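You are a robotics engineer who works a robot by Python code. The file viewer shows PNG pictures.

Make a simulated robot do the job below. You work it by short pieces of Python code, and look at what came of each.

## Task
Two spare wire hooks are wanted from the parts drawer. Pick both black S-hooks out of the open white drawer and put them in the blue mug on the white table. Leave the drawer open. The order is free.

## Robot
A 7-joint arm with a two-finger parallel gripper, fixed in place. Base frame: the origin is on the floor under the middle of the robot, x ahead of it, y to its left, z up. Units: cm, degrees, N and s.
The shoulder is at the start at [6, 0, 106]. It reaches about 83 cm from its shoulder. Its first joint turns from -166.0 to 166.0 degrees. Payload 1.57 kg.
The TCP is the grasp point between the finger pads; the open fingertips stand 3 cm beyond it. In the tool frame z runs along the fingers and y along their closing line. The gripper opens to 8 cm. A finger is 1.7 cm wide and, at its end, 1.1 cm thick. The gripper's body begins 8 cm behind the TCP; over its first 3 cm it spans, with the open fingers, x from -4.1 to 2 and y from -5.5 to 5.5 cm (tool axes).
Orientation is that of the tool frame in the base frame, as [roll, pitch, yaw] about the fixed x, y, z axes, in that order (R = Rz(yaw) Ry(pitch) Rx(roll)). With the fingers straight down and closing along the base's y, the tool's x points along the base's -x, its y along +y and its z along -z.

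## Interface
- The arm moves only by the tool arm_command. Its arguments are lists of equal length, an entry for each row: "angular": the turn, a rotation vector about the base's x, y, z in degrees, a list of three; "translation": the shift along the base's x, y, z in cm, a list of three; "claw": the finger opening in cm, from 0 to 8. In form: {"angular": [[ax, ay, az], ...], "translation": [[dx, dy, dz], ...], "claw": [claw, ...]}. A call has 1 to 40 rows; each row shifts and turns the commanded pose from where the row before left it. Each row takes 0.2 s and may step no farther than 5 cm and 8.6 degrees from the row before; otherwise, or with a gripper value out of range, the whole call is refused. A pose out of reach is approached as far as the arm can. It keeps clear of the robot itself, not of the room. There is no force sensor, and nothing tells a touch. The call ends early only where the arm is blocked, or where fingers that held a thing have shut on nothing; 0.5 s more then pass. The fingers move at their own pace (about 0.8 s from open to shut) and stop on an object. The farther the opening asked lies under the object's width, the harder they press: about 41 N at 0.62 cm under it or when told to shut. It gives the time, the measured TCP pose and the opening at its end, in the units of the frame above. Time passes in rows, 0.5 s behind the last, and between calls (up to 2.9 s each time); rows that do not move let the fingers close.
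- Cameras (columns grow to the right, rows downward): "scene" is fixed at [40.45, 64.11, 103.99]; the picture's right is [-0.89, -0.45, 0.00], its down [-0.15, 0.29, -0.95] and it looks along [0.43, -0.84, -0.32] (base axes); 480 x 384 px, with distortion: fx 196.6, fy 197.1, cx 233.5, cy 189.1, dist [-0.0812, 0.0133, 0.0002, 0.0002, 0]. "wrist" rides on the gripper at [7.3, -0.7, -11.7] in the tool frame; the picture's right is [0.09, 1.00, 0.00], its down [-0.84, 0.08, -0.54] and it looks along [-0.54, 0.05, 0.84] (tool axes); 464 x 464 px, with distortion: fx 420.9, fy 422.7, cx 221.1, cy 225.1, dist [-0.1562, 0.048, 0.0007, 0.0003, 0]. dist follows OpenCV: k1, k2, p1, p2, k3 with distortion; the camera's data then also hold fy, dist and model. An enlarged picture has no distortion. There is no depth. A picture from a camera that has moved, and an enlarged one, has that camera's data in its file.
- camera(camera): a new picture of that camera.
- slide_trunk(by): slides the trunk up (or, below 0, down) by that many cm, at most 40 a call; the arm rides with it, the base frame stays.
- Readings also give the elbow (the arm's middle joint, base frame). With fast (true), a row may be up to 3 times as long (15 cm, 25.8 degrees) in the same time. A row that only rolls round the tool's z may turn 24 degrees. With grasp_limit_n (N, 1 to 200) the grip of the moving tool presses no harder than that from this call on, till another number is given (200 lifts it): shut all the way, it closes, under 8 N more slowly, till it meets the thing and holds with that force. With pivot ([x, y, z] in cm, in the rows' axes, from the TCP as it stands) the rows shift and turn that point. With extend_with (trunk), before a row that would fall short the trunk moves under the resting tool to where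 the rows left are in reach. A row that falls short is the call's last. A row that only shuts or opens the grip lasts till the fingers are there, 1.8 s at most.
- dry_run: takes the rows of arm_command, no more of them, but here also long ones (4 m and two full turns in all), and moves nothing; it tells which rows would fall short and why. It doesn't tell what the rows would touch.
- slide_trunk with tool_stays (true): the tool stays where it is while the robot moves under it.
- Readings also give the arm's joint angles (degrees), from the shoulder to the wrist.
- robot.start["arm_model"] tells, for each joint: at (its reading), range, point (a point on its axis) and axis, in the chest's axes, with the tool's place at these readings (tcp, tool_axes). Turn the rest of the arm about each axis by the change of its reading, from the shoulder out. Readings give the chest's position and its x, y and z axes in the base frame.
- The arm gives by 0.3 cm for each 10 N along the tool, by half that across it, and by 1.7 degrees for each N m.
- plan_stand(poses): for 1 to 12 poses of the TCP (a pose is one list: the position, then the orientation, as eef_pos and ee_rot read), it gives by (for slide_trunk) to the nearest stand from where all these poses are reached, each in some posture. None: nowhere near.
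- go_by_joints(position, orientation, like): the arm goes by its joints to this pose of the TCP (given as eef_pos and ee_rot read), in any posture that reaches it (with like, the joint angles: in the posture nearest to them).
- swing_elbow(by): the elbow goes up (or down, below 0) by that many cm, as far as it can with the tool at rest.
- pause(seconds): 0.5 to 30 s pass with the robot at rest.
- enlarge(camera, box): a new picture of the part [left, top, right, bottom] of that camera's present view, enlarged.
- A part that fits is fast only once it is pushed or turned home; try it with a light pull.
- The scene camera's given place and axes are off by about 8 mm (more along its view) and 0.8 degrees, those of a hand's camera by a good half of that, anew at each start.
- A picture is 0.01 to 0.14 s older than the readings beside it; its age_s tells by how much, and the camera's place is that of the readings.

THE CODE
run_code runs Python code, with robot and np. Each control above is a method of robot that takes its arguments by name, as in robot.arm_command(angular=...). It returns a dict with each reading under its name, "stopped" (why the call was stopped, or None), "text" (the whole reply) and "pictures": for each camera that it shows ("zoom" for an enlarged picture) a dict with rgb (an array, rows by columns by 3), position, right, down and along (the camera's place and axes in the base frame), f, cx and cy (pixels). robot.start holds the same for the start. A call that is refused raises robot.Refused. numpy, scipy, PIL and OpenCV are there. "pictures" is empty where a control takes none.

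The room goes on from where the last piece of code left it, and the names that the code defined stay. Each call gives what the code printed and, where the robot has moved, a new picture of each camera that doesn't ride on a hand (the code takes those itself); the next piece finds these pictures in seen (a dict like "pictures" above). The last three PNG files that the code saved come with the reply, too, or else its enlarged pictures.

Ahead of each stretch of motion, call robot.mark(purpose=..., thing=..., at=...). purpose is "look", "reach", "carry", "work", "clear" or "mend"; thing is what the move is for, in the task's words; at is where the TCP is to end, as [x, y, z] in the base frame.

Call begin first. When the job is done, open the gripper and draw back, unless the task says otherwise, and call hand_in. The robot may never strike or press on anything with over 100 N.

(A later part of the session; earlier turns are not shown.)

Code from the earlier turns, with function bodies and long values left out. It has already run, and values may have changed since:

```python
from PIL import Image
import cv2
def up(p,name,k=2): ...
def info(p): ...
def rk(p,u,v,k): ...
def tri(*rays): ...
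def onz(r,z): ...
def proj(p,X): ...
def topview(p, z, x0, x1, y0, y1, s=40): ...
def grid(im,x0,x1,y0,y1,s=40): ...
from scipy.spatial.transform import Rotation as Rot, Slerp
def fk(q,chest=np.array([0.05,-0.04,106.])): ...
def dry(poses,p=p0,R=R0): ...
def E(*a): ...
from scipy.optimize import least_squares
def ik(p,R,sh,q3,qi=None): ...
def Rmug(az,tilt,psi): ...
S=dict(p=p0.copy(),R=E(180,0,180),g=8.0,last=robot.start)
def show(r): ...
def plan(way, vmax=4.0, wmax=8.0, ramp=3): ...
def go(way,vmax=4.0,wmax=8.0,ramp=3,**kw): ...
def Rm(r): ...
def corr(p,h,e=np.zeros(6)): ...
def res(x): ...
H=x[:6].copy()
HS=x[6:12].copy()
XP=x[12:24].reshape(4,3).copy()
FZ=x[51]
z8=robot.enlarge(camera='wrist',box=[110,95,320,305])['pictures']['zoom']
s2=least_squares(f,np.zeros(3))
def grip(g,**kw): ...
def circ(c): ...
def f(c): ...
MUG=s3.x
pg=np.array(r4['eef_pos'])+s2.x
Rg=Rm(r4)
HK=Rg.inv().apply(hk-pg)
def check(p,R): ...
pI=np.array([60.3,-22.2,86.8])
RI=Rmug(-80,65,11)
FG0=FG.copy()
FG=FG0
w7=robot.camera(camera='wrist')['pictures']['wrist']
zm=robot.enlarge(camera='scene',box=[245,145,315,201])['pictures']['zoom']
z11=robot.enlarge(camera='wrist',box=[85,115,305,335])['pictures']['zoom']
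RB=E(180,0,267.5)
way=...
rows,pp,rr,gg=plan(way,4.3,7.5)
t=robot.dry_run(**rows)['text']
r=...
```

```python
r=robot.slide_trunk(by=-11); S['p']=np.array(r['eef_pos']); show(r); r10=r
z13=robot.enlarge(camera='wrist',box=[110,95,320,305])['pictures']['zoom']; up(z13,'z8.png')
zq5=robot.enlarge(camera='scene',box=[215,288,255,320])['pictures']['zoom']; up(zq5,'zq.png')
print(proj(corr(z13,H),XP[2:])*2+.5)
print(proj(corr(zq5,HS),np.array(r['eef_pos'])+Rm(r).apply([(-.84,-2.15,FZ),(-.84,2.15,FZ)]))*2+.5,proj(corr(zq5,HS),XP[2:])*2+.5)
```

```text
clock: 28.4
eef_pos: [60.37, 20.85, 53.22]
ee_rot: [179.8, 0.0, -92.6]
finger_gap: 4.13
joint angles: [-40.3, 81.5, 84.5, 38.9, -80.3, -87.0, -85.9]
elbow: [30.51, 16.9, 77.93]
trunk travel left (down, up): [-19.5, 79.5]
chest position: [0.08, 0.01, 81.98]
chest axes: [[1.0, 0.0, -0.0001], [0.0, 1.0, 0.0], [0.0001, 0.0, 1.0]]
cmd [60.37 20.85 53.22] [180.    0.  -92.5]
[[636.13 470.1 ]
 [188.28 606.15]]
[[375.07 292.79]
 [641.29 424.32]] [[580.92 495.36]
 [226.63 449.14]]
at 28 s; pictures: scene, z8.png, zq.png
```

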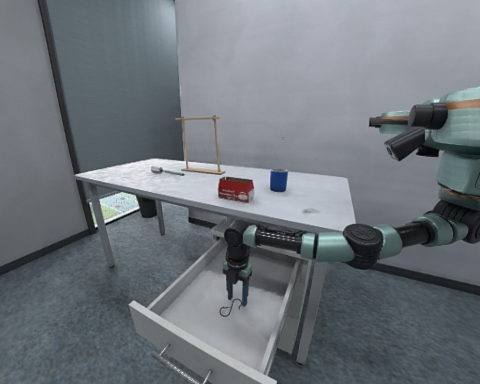

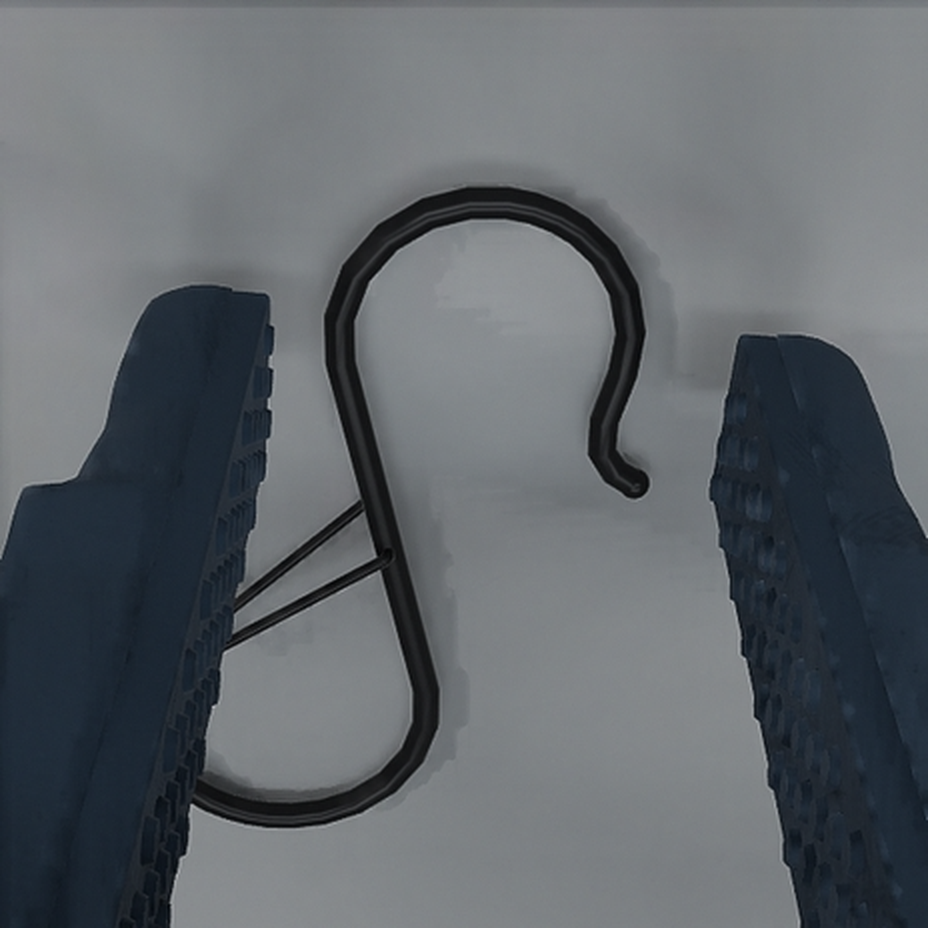

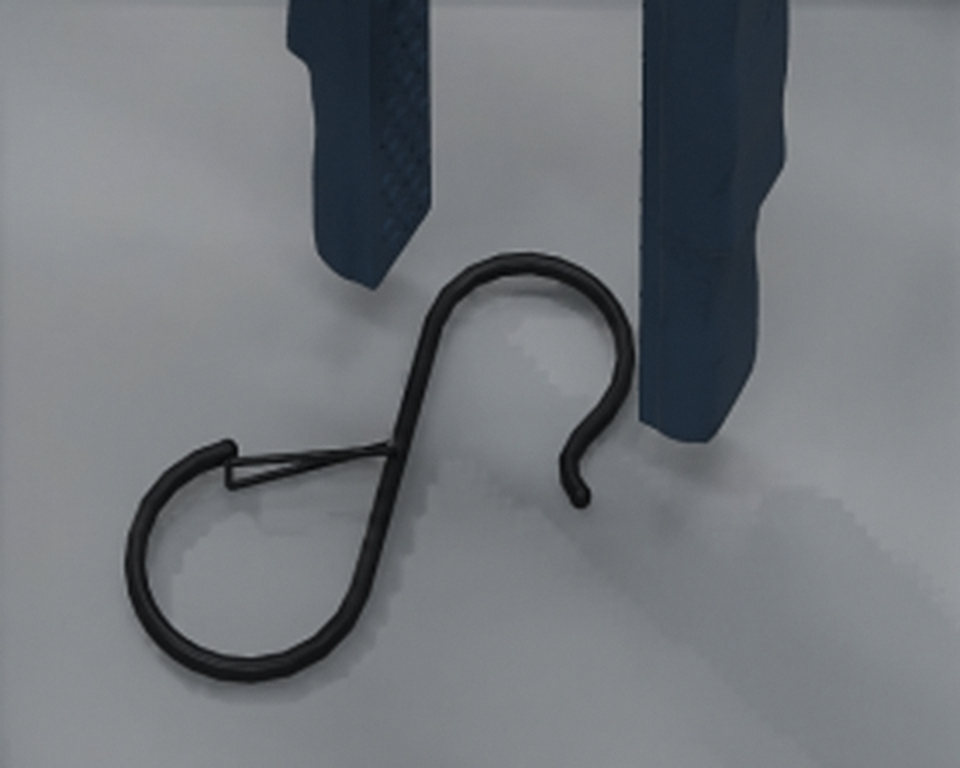

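```python
def perr(r,zw,uvt,zsn,uvf):
    def f(e):
        a=(proj(corr(zw,H,np.r_[e,0,0,0]),XP[2])*2+.5-np.array([uvt])).ravel()
        g=r['finger_gap']/2+.08
        b=(proj(corr(zsn,HS),np.array(r['eef_pos'])+e+Rm(r).apply([(-.84,-g,FZ),(-.84,g,FZ)]))*2+.5-np.array(uvf)).ravel()
        return np.r_[a,b]
    s=least_squares(f,np.zeros(3)); print(s.x,s.fun); return s.x
e=perr(r10,z13,(633,483),zq5,[(375,291),(639,421)])
S['p']=np.array(r10['eef_pos'])+np.clip(e,-.2,.2)
r=go([((60.5,20.68,51.86),RB,4.2)],vmax=0.5,ramp=2); r11=r
z14=robot.enlarge(camera='wrist',box=[110,95,320,305])['pictures']['zoom']; up(z14,'z8.png')
zq6=robot.enlarge(camera='scene',box=[215,288,255,320])['pictures']['zoom']; up(zq6,'zq.png')
print(proj(corr(zq6,HS),S['p']+Rm(r).apply([(-.84,-2.15,FZ),(-.84,2.15,FZ)]))*2+.5)
```

```text
[ 0.02 -0.1  -0.07] [ 4.39 -1.35  2.52 -0.11  3.7   0.8 ]
5 rows
clock: 29.6
eef_pos: [60.48, 20.62, 52.08]
ee_rot: [179.9, 0.0, -92.5]
finger_gap: 4.1
joint angles: [-39.1, 80.4, 84.4, 36.6, -79.8, -85.8, -84.9]
elbow: [30.66, 16.11, 77.22]
joints allow a turn about the tool's z of: [250.0, -90.0]
trunk travel left (down, up): [-19.5, 79.5]
chest position: [0.05, -0.0, 81.99]
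chest axes: [[1.0, 0.0, 0.0005], [0.0, 1.0, 0.0002], [-0.0005, -0.0002, 1.0]]
cmd [60.5  20.68 51.86] [180.    0.  -92.5]
[[372.37 352.14]
 [636.03 484.27]]
at 30 s; pictures: scene, z8.png, zq.png
```

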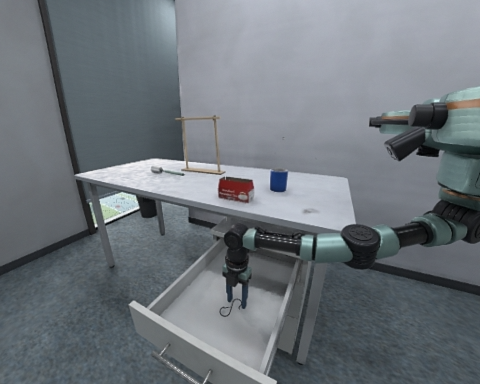

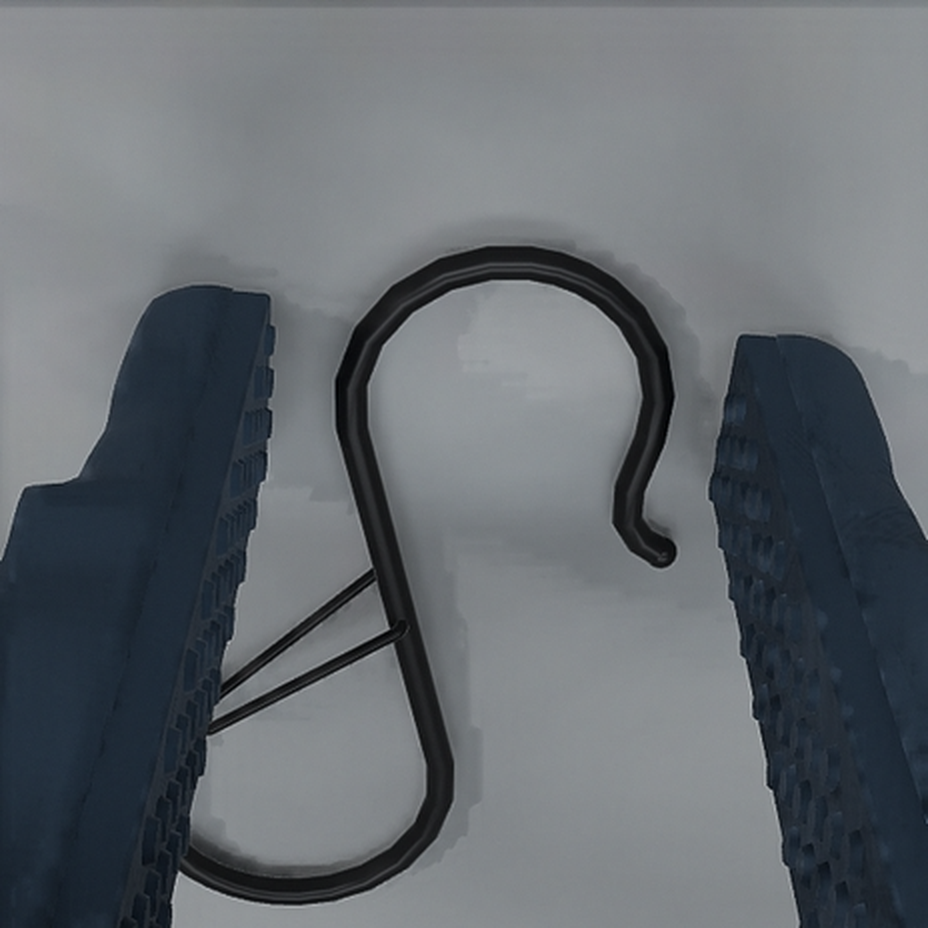

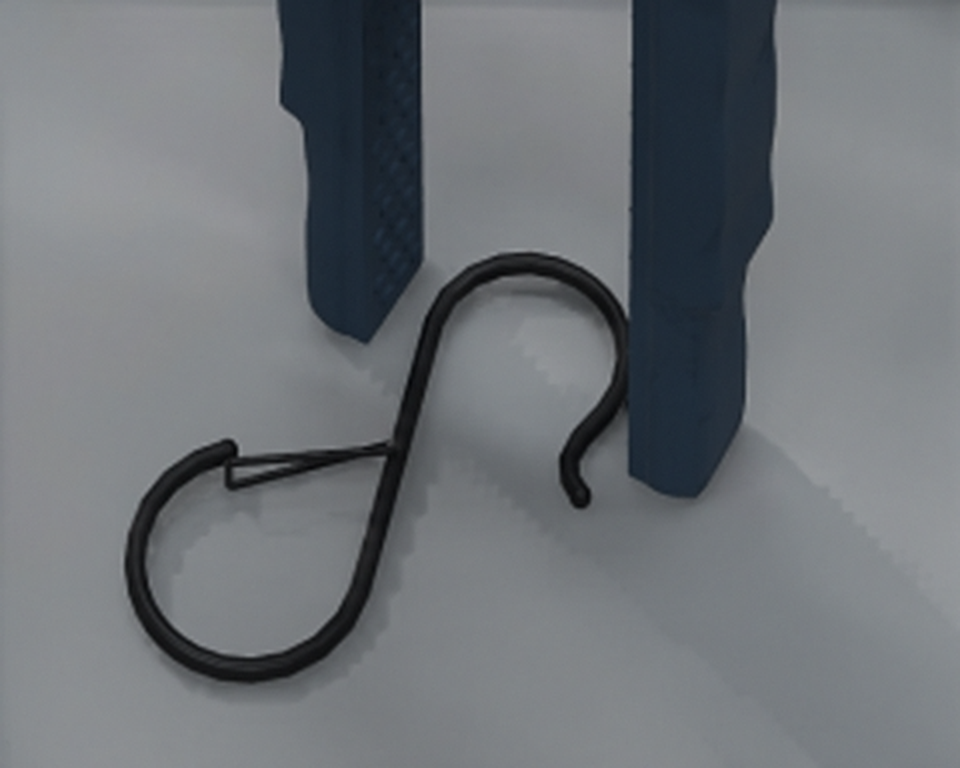

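```python
r=grip(0,grasp_limit_n=18)
if 2.8<r['finger_gap']<3.3:
    robot.mark(purpose='carry',thing='second black S-hook to the blue mug',at=[60.3,-21.8,87])
    r=robot.slide_trunk(by=11); S['p']=np.array(r['eef_pos']); show(r)
z15=robot.enlarge(camera='wrist',box=[110,95,320,305])['pictures']['zoom']; up(z15,'z8.png')
# pose of the first hook in the mug, from its known shape
uv0=[(652,549),(393,627),(377,562),(343,385),(648,400),(497,260),(621,520),(432,760)]
uv1=[(593,673),(385,709),(381,668),(380,500),(597,520),(490,417),(571,643),(397,800)]
O=np.array([onz(rk(corr(z8,H,np.r_[s2.x,0,0,0]),*a,2),48.95) for a in uv0]); O=Rg.inv().apply(O-pg)
def f(v):
    X=v[:3]+(Rot.from_rotvec(v[3:])*RI).apply(O); return (proj(corr(z11,H),X)*2+.5-uv1).ravel()
s4=least_squares(f,np.r_[pI-[0,0,4],0,0,0]); print(s4.fun)
H1=s4.x[:3]+(Rot.from_rotvec(s4.x[3:])*RI).apply(HK); print(H1[H1[:,2].argmin()],H1[H1[:,2].argmax()],np.linalg.norm(H1[:,:2]-MUG[:2],axis=1).max())
```

```text
clock: 30.6
eef_pos: [60.44, 20.59, 52.08]
ee_rot: [180.0, 0.1, -92.5]
finger_gap: 2.99
joint angles: [-39.5, 80.3, 84.4, 37.4, -79.6, -85.8, -85.2]
elbow: [31.32, 16.42, 77.26]
joints allow a turn about the tool's z of: [250.0, -90.0]
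trunk travel left (down, up): [-19.5, 79.5]
chest position: [0.04, -0.0, 81.98]
chest axes: [[1.0, 0.0, 0.0007], [0.0, 1.0, 0.0002], [-0.0007, -0.0002, 1.0]]
cmd [60.5  20.68 51.86] [180.    0.  -92.5]
clock: 32.5
eef_pos: [60.52, 20.74, 62.69]
ee_rot: [-179.9, 0.1, -92.6]
finger_gap: 2.99
joint angles: [-39.7, 80.3, 85.3, 37.6, -80.3, -85.1, -85.4]
elbow: [30.36, 16.59, 88.28]
trunk travel left (down, up): [-30.5, 68.5]
chest position: [0.04, -0.05, 93.02]
chest axes: [[1.0, 0.0, 0.0], [0.0, 1.0, 0.0], [0.0, 0.0, 1.0]]
cmd [60.52 20.74 62.69] [180.    0.  -92.5]
[ -0.49 -13.58  -0.25  -6.23  -2.28 -20.29  -9.85   4.21   1.82  20.59   6.09   5.05  -0.39  -9.6    5.53  19.65]
[ 61.78 -21.2   74.91] [ 60.81 -26.21  81.43] 3.035775573783383
at 32 s; pictures: scene, z8.png
```

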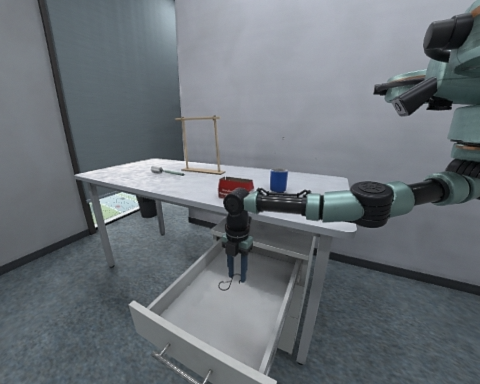

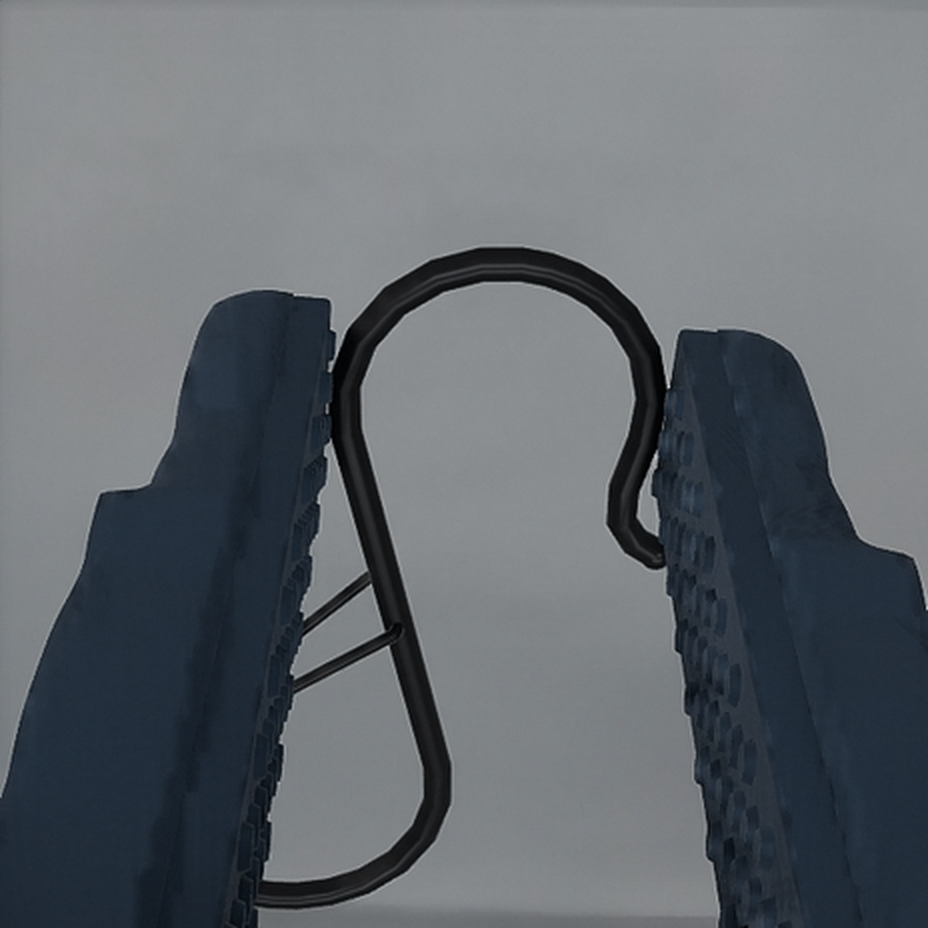

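```python
way=[((58.3,20,78),Rmug(-90,7,1),0),((57.5,10,90.5),Rmug(-86,33,5),0),((58.7,-8,95),Rmug(-82,55,9),0),((60.35,-22.0,94),RI,0)]
rows,pp,rr,gg=plan(way,4,7)
t=robot.dry_run(**rows)['text']; print(t)
if t.startswith('every'):
    r=go(way,4,7)
    w10=robot.camera(camera='wrist')['pictures']['wrist']
    im=np.array(Image.fromarray(w10['rgb']).resize((928,928),Image.LANCZOS))
    for u,v in proj(corr(w10,H),circ(MUG)[::20])*2+.5: cv2.circle(im,(int(u),int(v)),2,(255,0,0),-1)
    Image.fromarray(im).save('w.png')
    zm=robot.enlarge(camera='scene',box=[235,125,325,197])['pictures']['zoom']; up(zm,'zq.png')
    check(r['eef_pos'],Rm(r))
```

```text
every row is in reach
20 rows
clock: 36.8
eef_pos: [60.35, -22.11, 94.04]
ee_rot: [157.6, -63.1, -55.0]
finger_gap: 2.99
joint angles: [-28.0, 81.0, 55.9, 73.0, -111.0, -67.8, -150.9]
elbow: [33.61, 11.8, 90.12]
joints allow a turn about the tool's z of: [320.0, -20.0]
trunk travel left (down, up): [-30.5, 68.5]
chest position: [0.04, -0.05, 93.0]
chest axes: [[1.0, 0.0, 0.0], [0.0, 1.0, 0.0], [0.0, 0.0, 1.0]]
cmd [ 60.35 -22.    94.  ] [157.75 -62.83 -55.3 ]
hook low [ 61.24 -21.73  86.69] top [ 61.02 -25.34  94.15] tip [ 58.67 -24.63  91.63] 2.44 max r 2.59 finger low 91.39 finger-rim 7.05
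at 37 s; pictures: scene, w.png, zq.png
```

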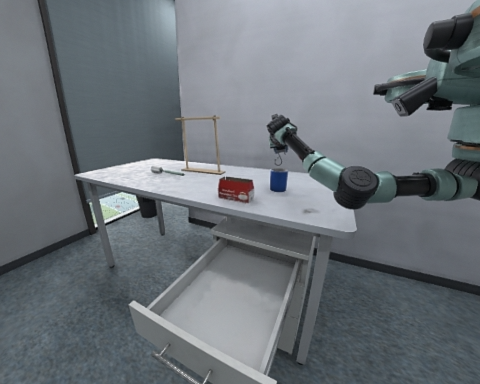

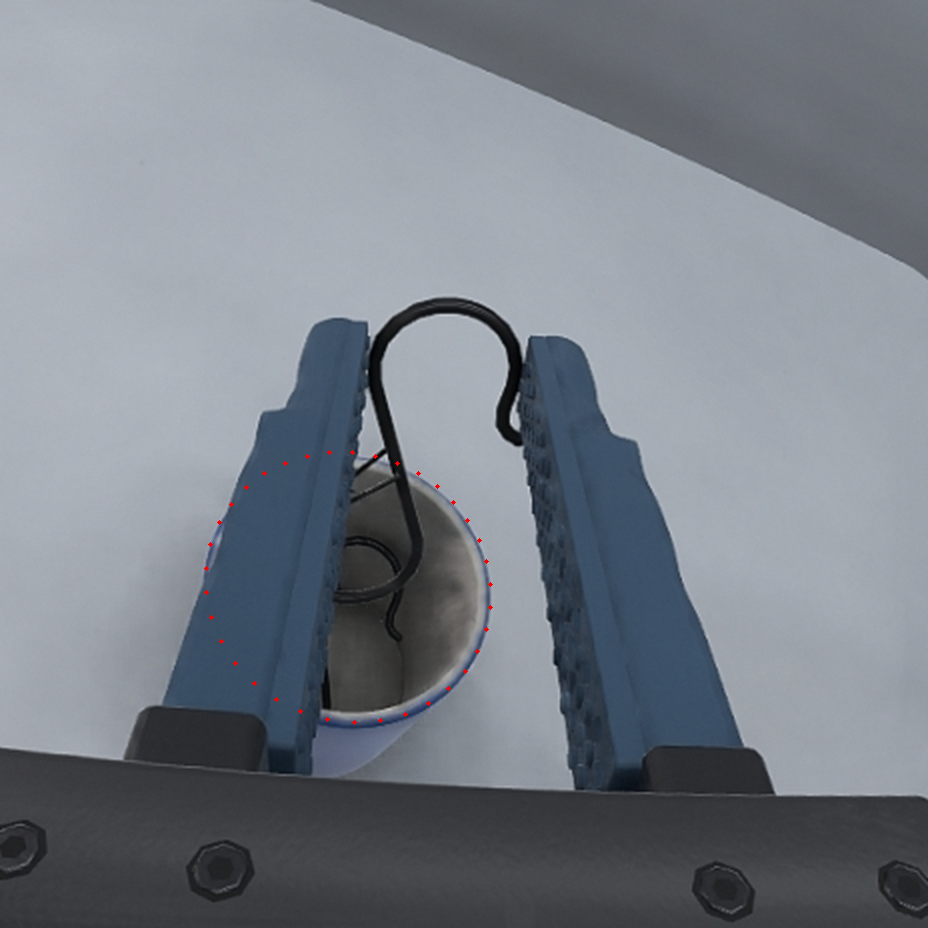

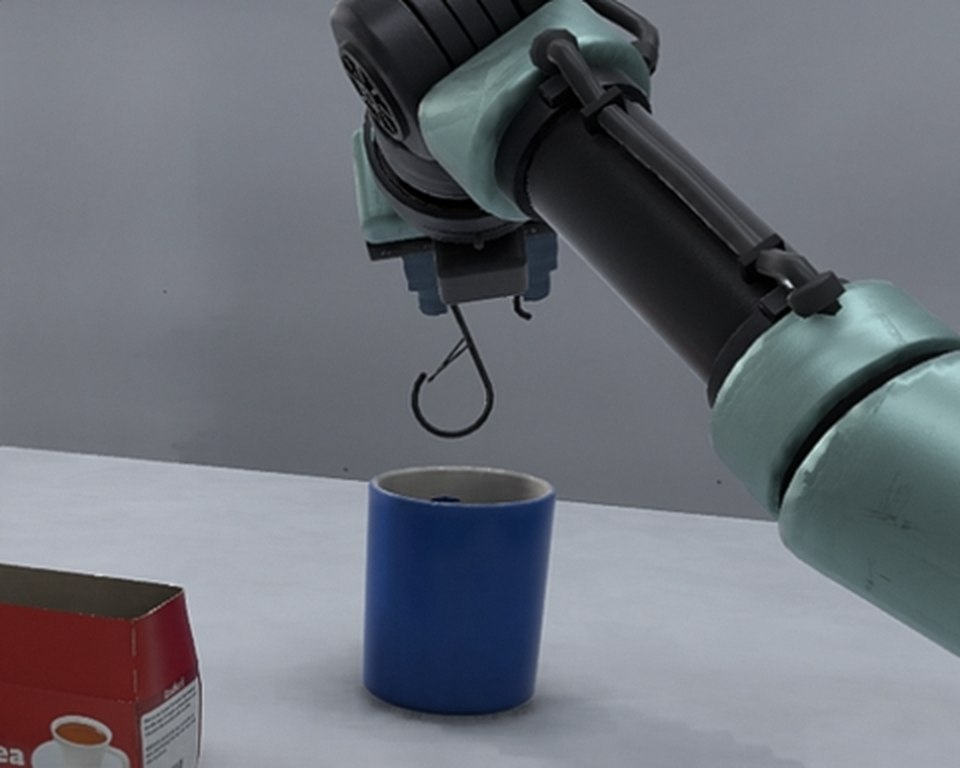

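```python
pI2=np.array([60.35,-22.0,86.8])
robot.mark(purpose='carry',thing='second black S-hook into the blue mug',at=pI2.tolist())
r=go([(pI2,RI,0)],1.5,3,ramp=2); check(r['eef_pos'],Rm(r))
za_=robot.enlarge(camera='wrist',box=[85,115,305,335])['pictures']['zoom']; up(za_,'w.png')
if r['stopped'] is None and np.linalg.norm(np.array(r['eef_pos'])-pI2)<.5:
    robot.mark(purpose='clear',thing='second black S-hook in the blue mug',at=pI2.tolist())
    r=grip(3.9)
    zb_=robot.enlarge(camera='wrist',box=[85,115,305,335])['pictures']['zoom']; up(zb_,'z8.png')
```

```text
7 rows
clock: 38.6
eef_pos: [60.46, -21.96, 86.88]
ee_rot: [157.5, -62.8, -54.9]
finger_gap: 2.99
joint angles: [-30.1, 72.7, 59.7, 76.2, -108.2, -64.3, -146.2]
elbow: [32.74, 12.38, 85.7]
joints allow a turn about the tool's z of: [320.0, -30.0]
trunk travel left (down, up): [-30.5, 68.5]
chest position: [0.08, -0.07, 93.16]
chest axes: [[1.0, 0.0, 0.0], [0.0, 1.0, 0.0], [0.0, 0.0, 1.0]]
cmd [ 60.35 -22.    86.8 ] [157.75 -62.83 -55.3 ]
hook low [ 61.33 -21.55  79.53] top [ 61.13 -25.19  86.97] tip [ 58.77 -24.47  84.47] 2.28 max r 2.77 finger low 84.21 finger-rim 0.7
clock: 39.4
eef_pos: [60.46, -21.97, 86.87]
ee_rot: [157.6, -63.0, -55.0]
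finger_gap: 4.13
joint angles: [-30.0, 72.7, 59.7, 76.3, -108.2, -64.3, -146.2]
elbow: [32.74, 12.38, 85.7]
joints allow a turn about the tool's z of: [320.0, -30.0]
trunk travel left (down, up): [-30.5, 68.5]
chest position: [0.08, -0.07, 93.16]
chest axes: [[1.0, 0.0, 0.0], [0.0, 1.0, 0.0], [0.0, 0.0, 1.0]]
cmd [ 60.35 -22.    86.8 ] [157.75 -62.83 -55.3 ]
at 39 s; pictures: scene, w.png, z8.png
```

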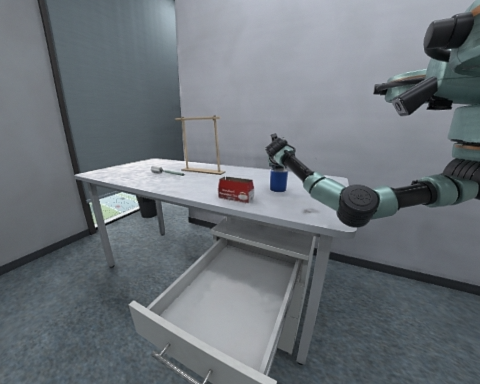

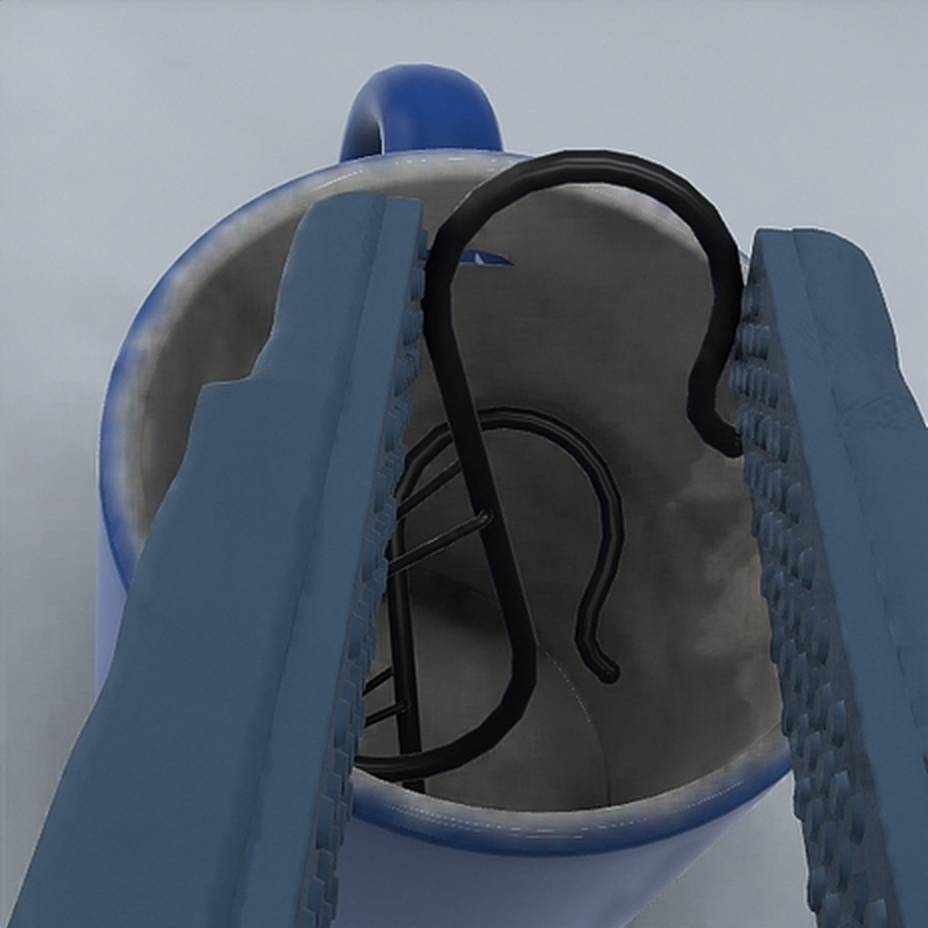

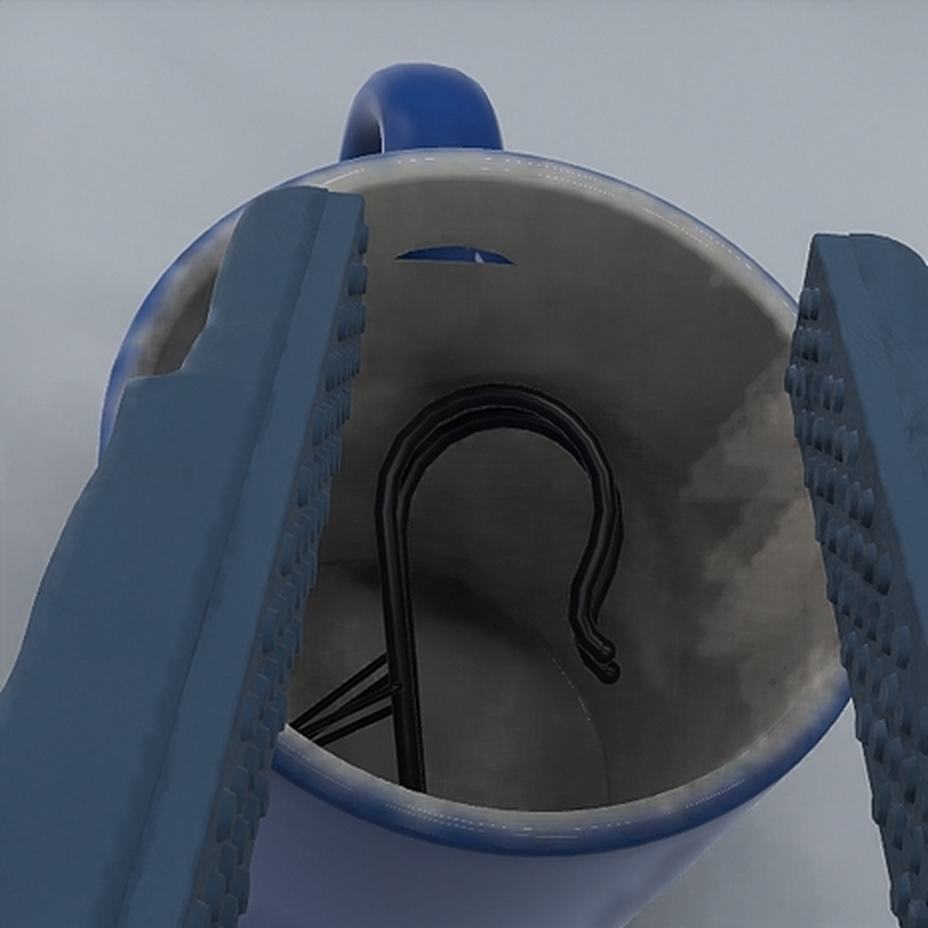

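```python
way=[((60,-20.5,91),Rmug(-80,62,10),4.2),((58.5,-14,101),Rmug(-80,55,7),8)]
robot.mark(purpose='clear',thing='blue mug with both S-hooks',at=[58.5,-14,101])
r=go(way,3.5,6,ramp=2)
wf=robot.camera(camera='wrist')['pictures']['wrist']
u,v=proj(corr(wf,H),MUG[:3])[0]
zf_=robot.enlarge(camera='wrist',box=[int(max(0,u-85)),int(max(0,v-85)),int(u+85),int(v+85)])['pictures']['zoom']; up(zf_,'z8.png')
sf=robot.camera(camera='scene')['pictures']['scene']; up(sf,'sf.png',3)
```

```text
7 rows
clock: 41.3
eef_pos: [58.4, -14.05, 101.09]
ee_rot: [170.3, -54.5, -68.0]
finger_gap: 7.98
joint angles: [-32.7, 94.3, 52.5, 65.7, -116.0, -84.4, -148.5]
elbow: [32.51, 14.11, 97.05]
joints allow a turn about the tool's z of: [320.0, -30.0]
trunk travel left (down, up): [-30.5, 68.5]
chest position: [0.06, 0.04, 92.91]
chest axes: [[1.0, 0.0, 0.0], [0.0, 1.0, 0.0001], [0.0, -0.0001, 1.0]]
cmd [ 58.5 -14.  101. ] [170.13 -54.39 -67.92]
at 41 s; pictures: scene, z8.png, sf.png
```

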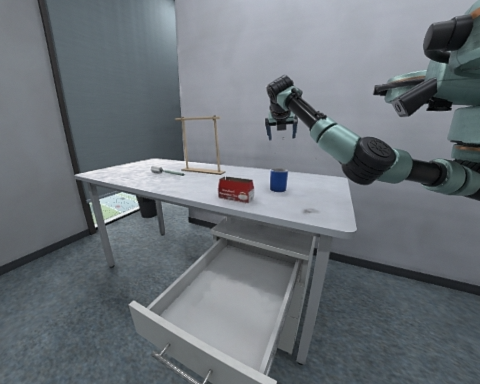

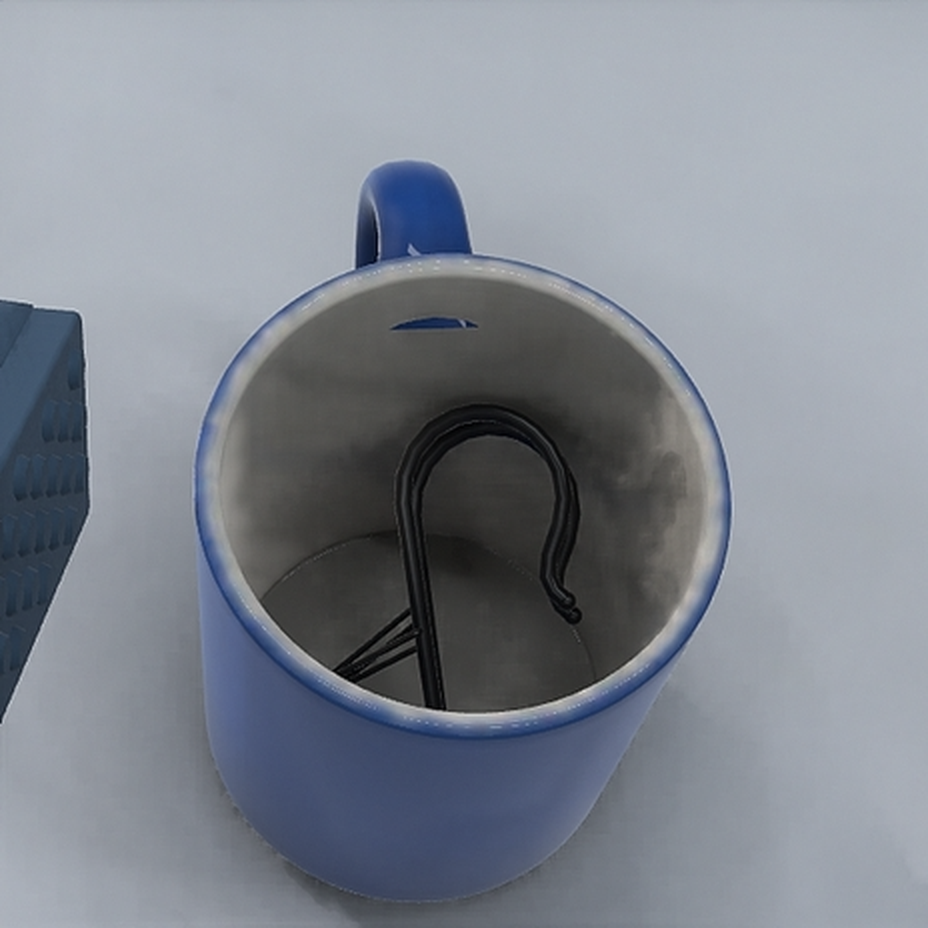

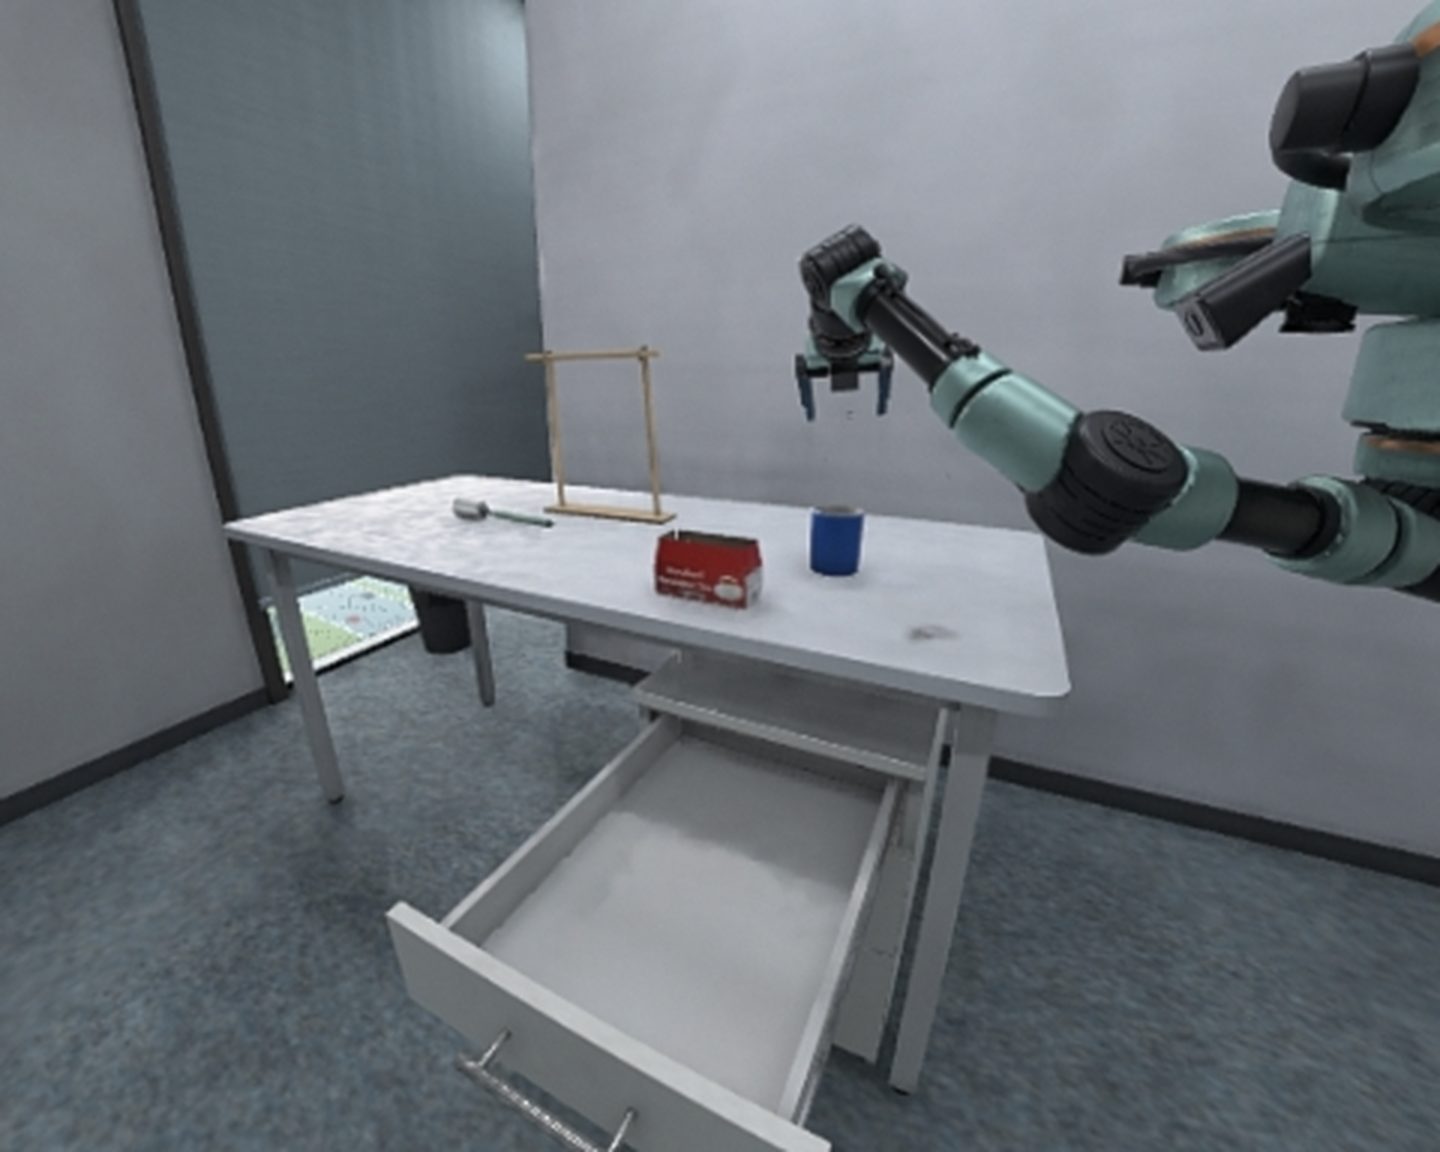

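Request:
hand_in()

```text
Handed in.
```

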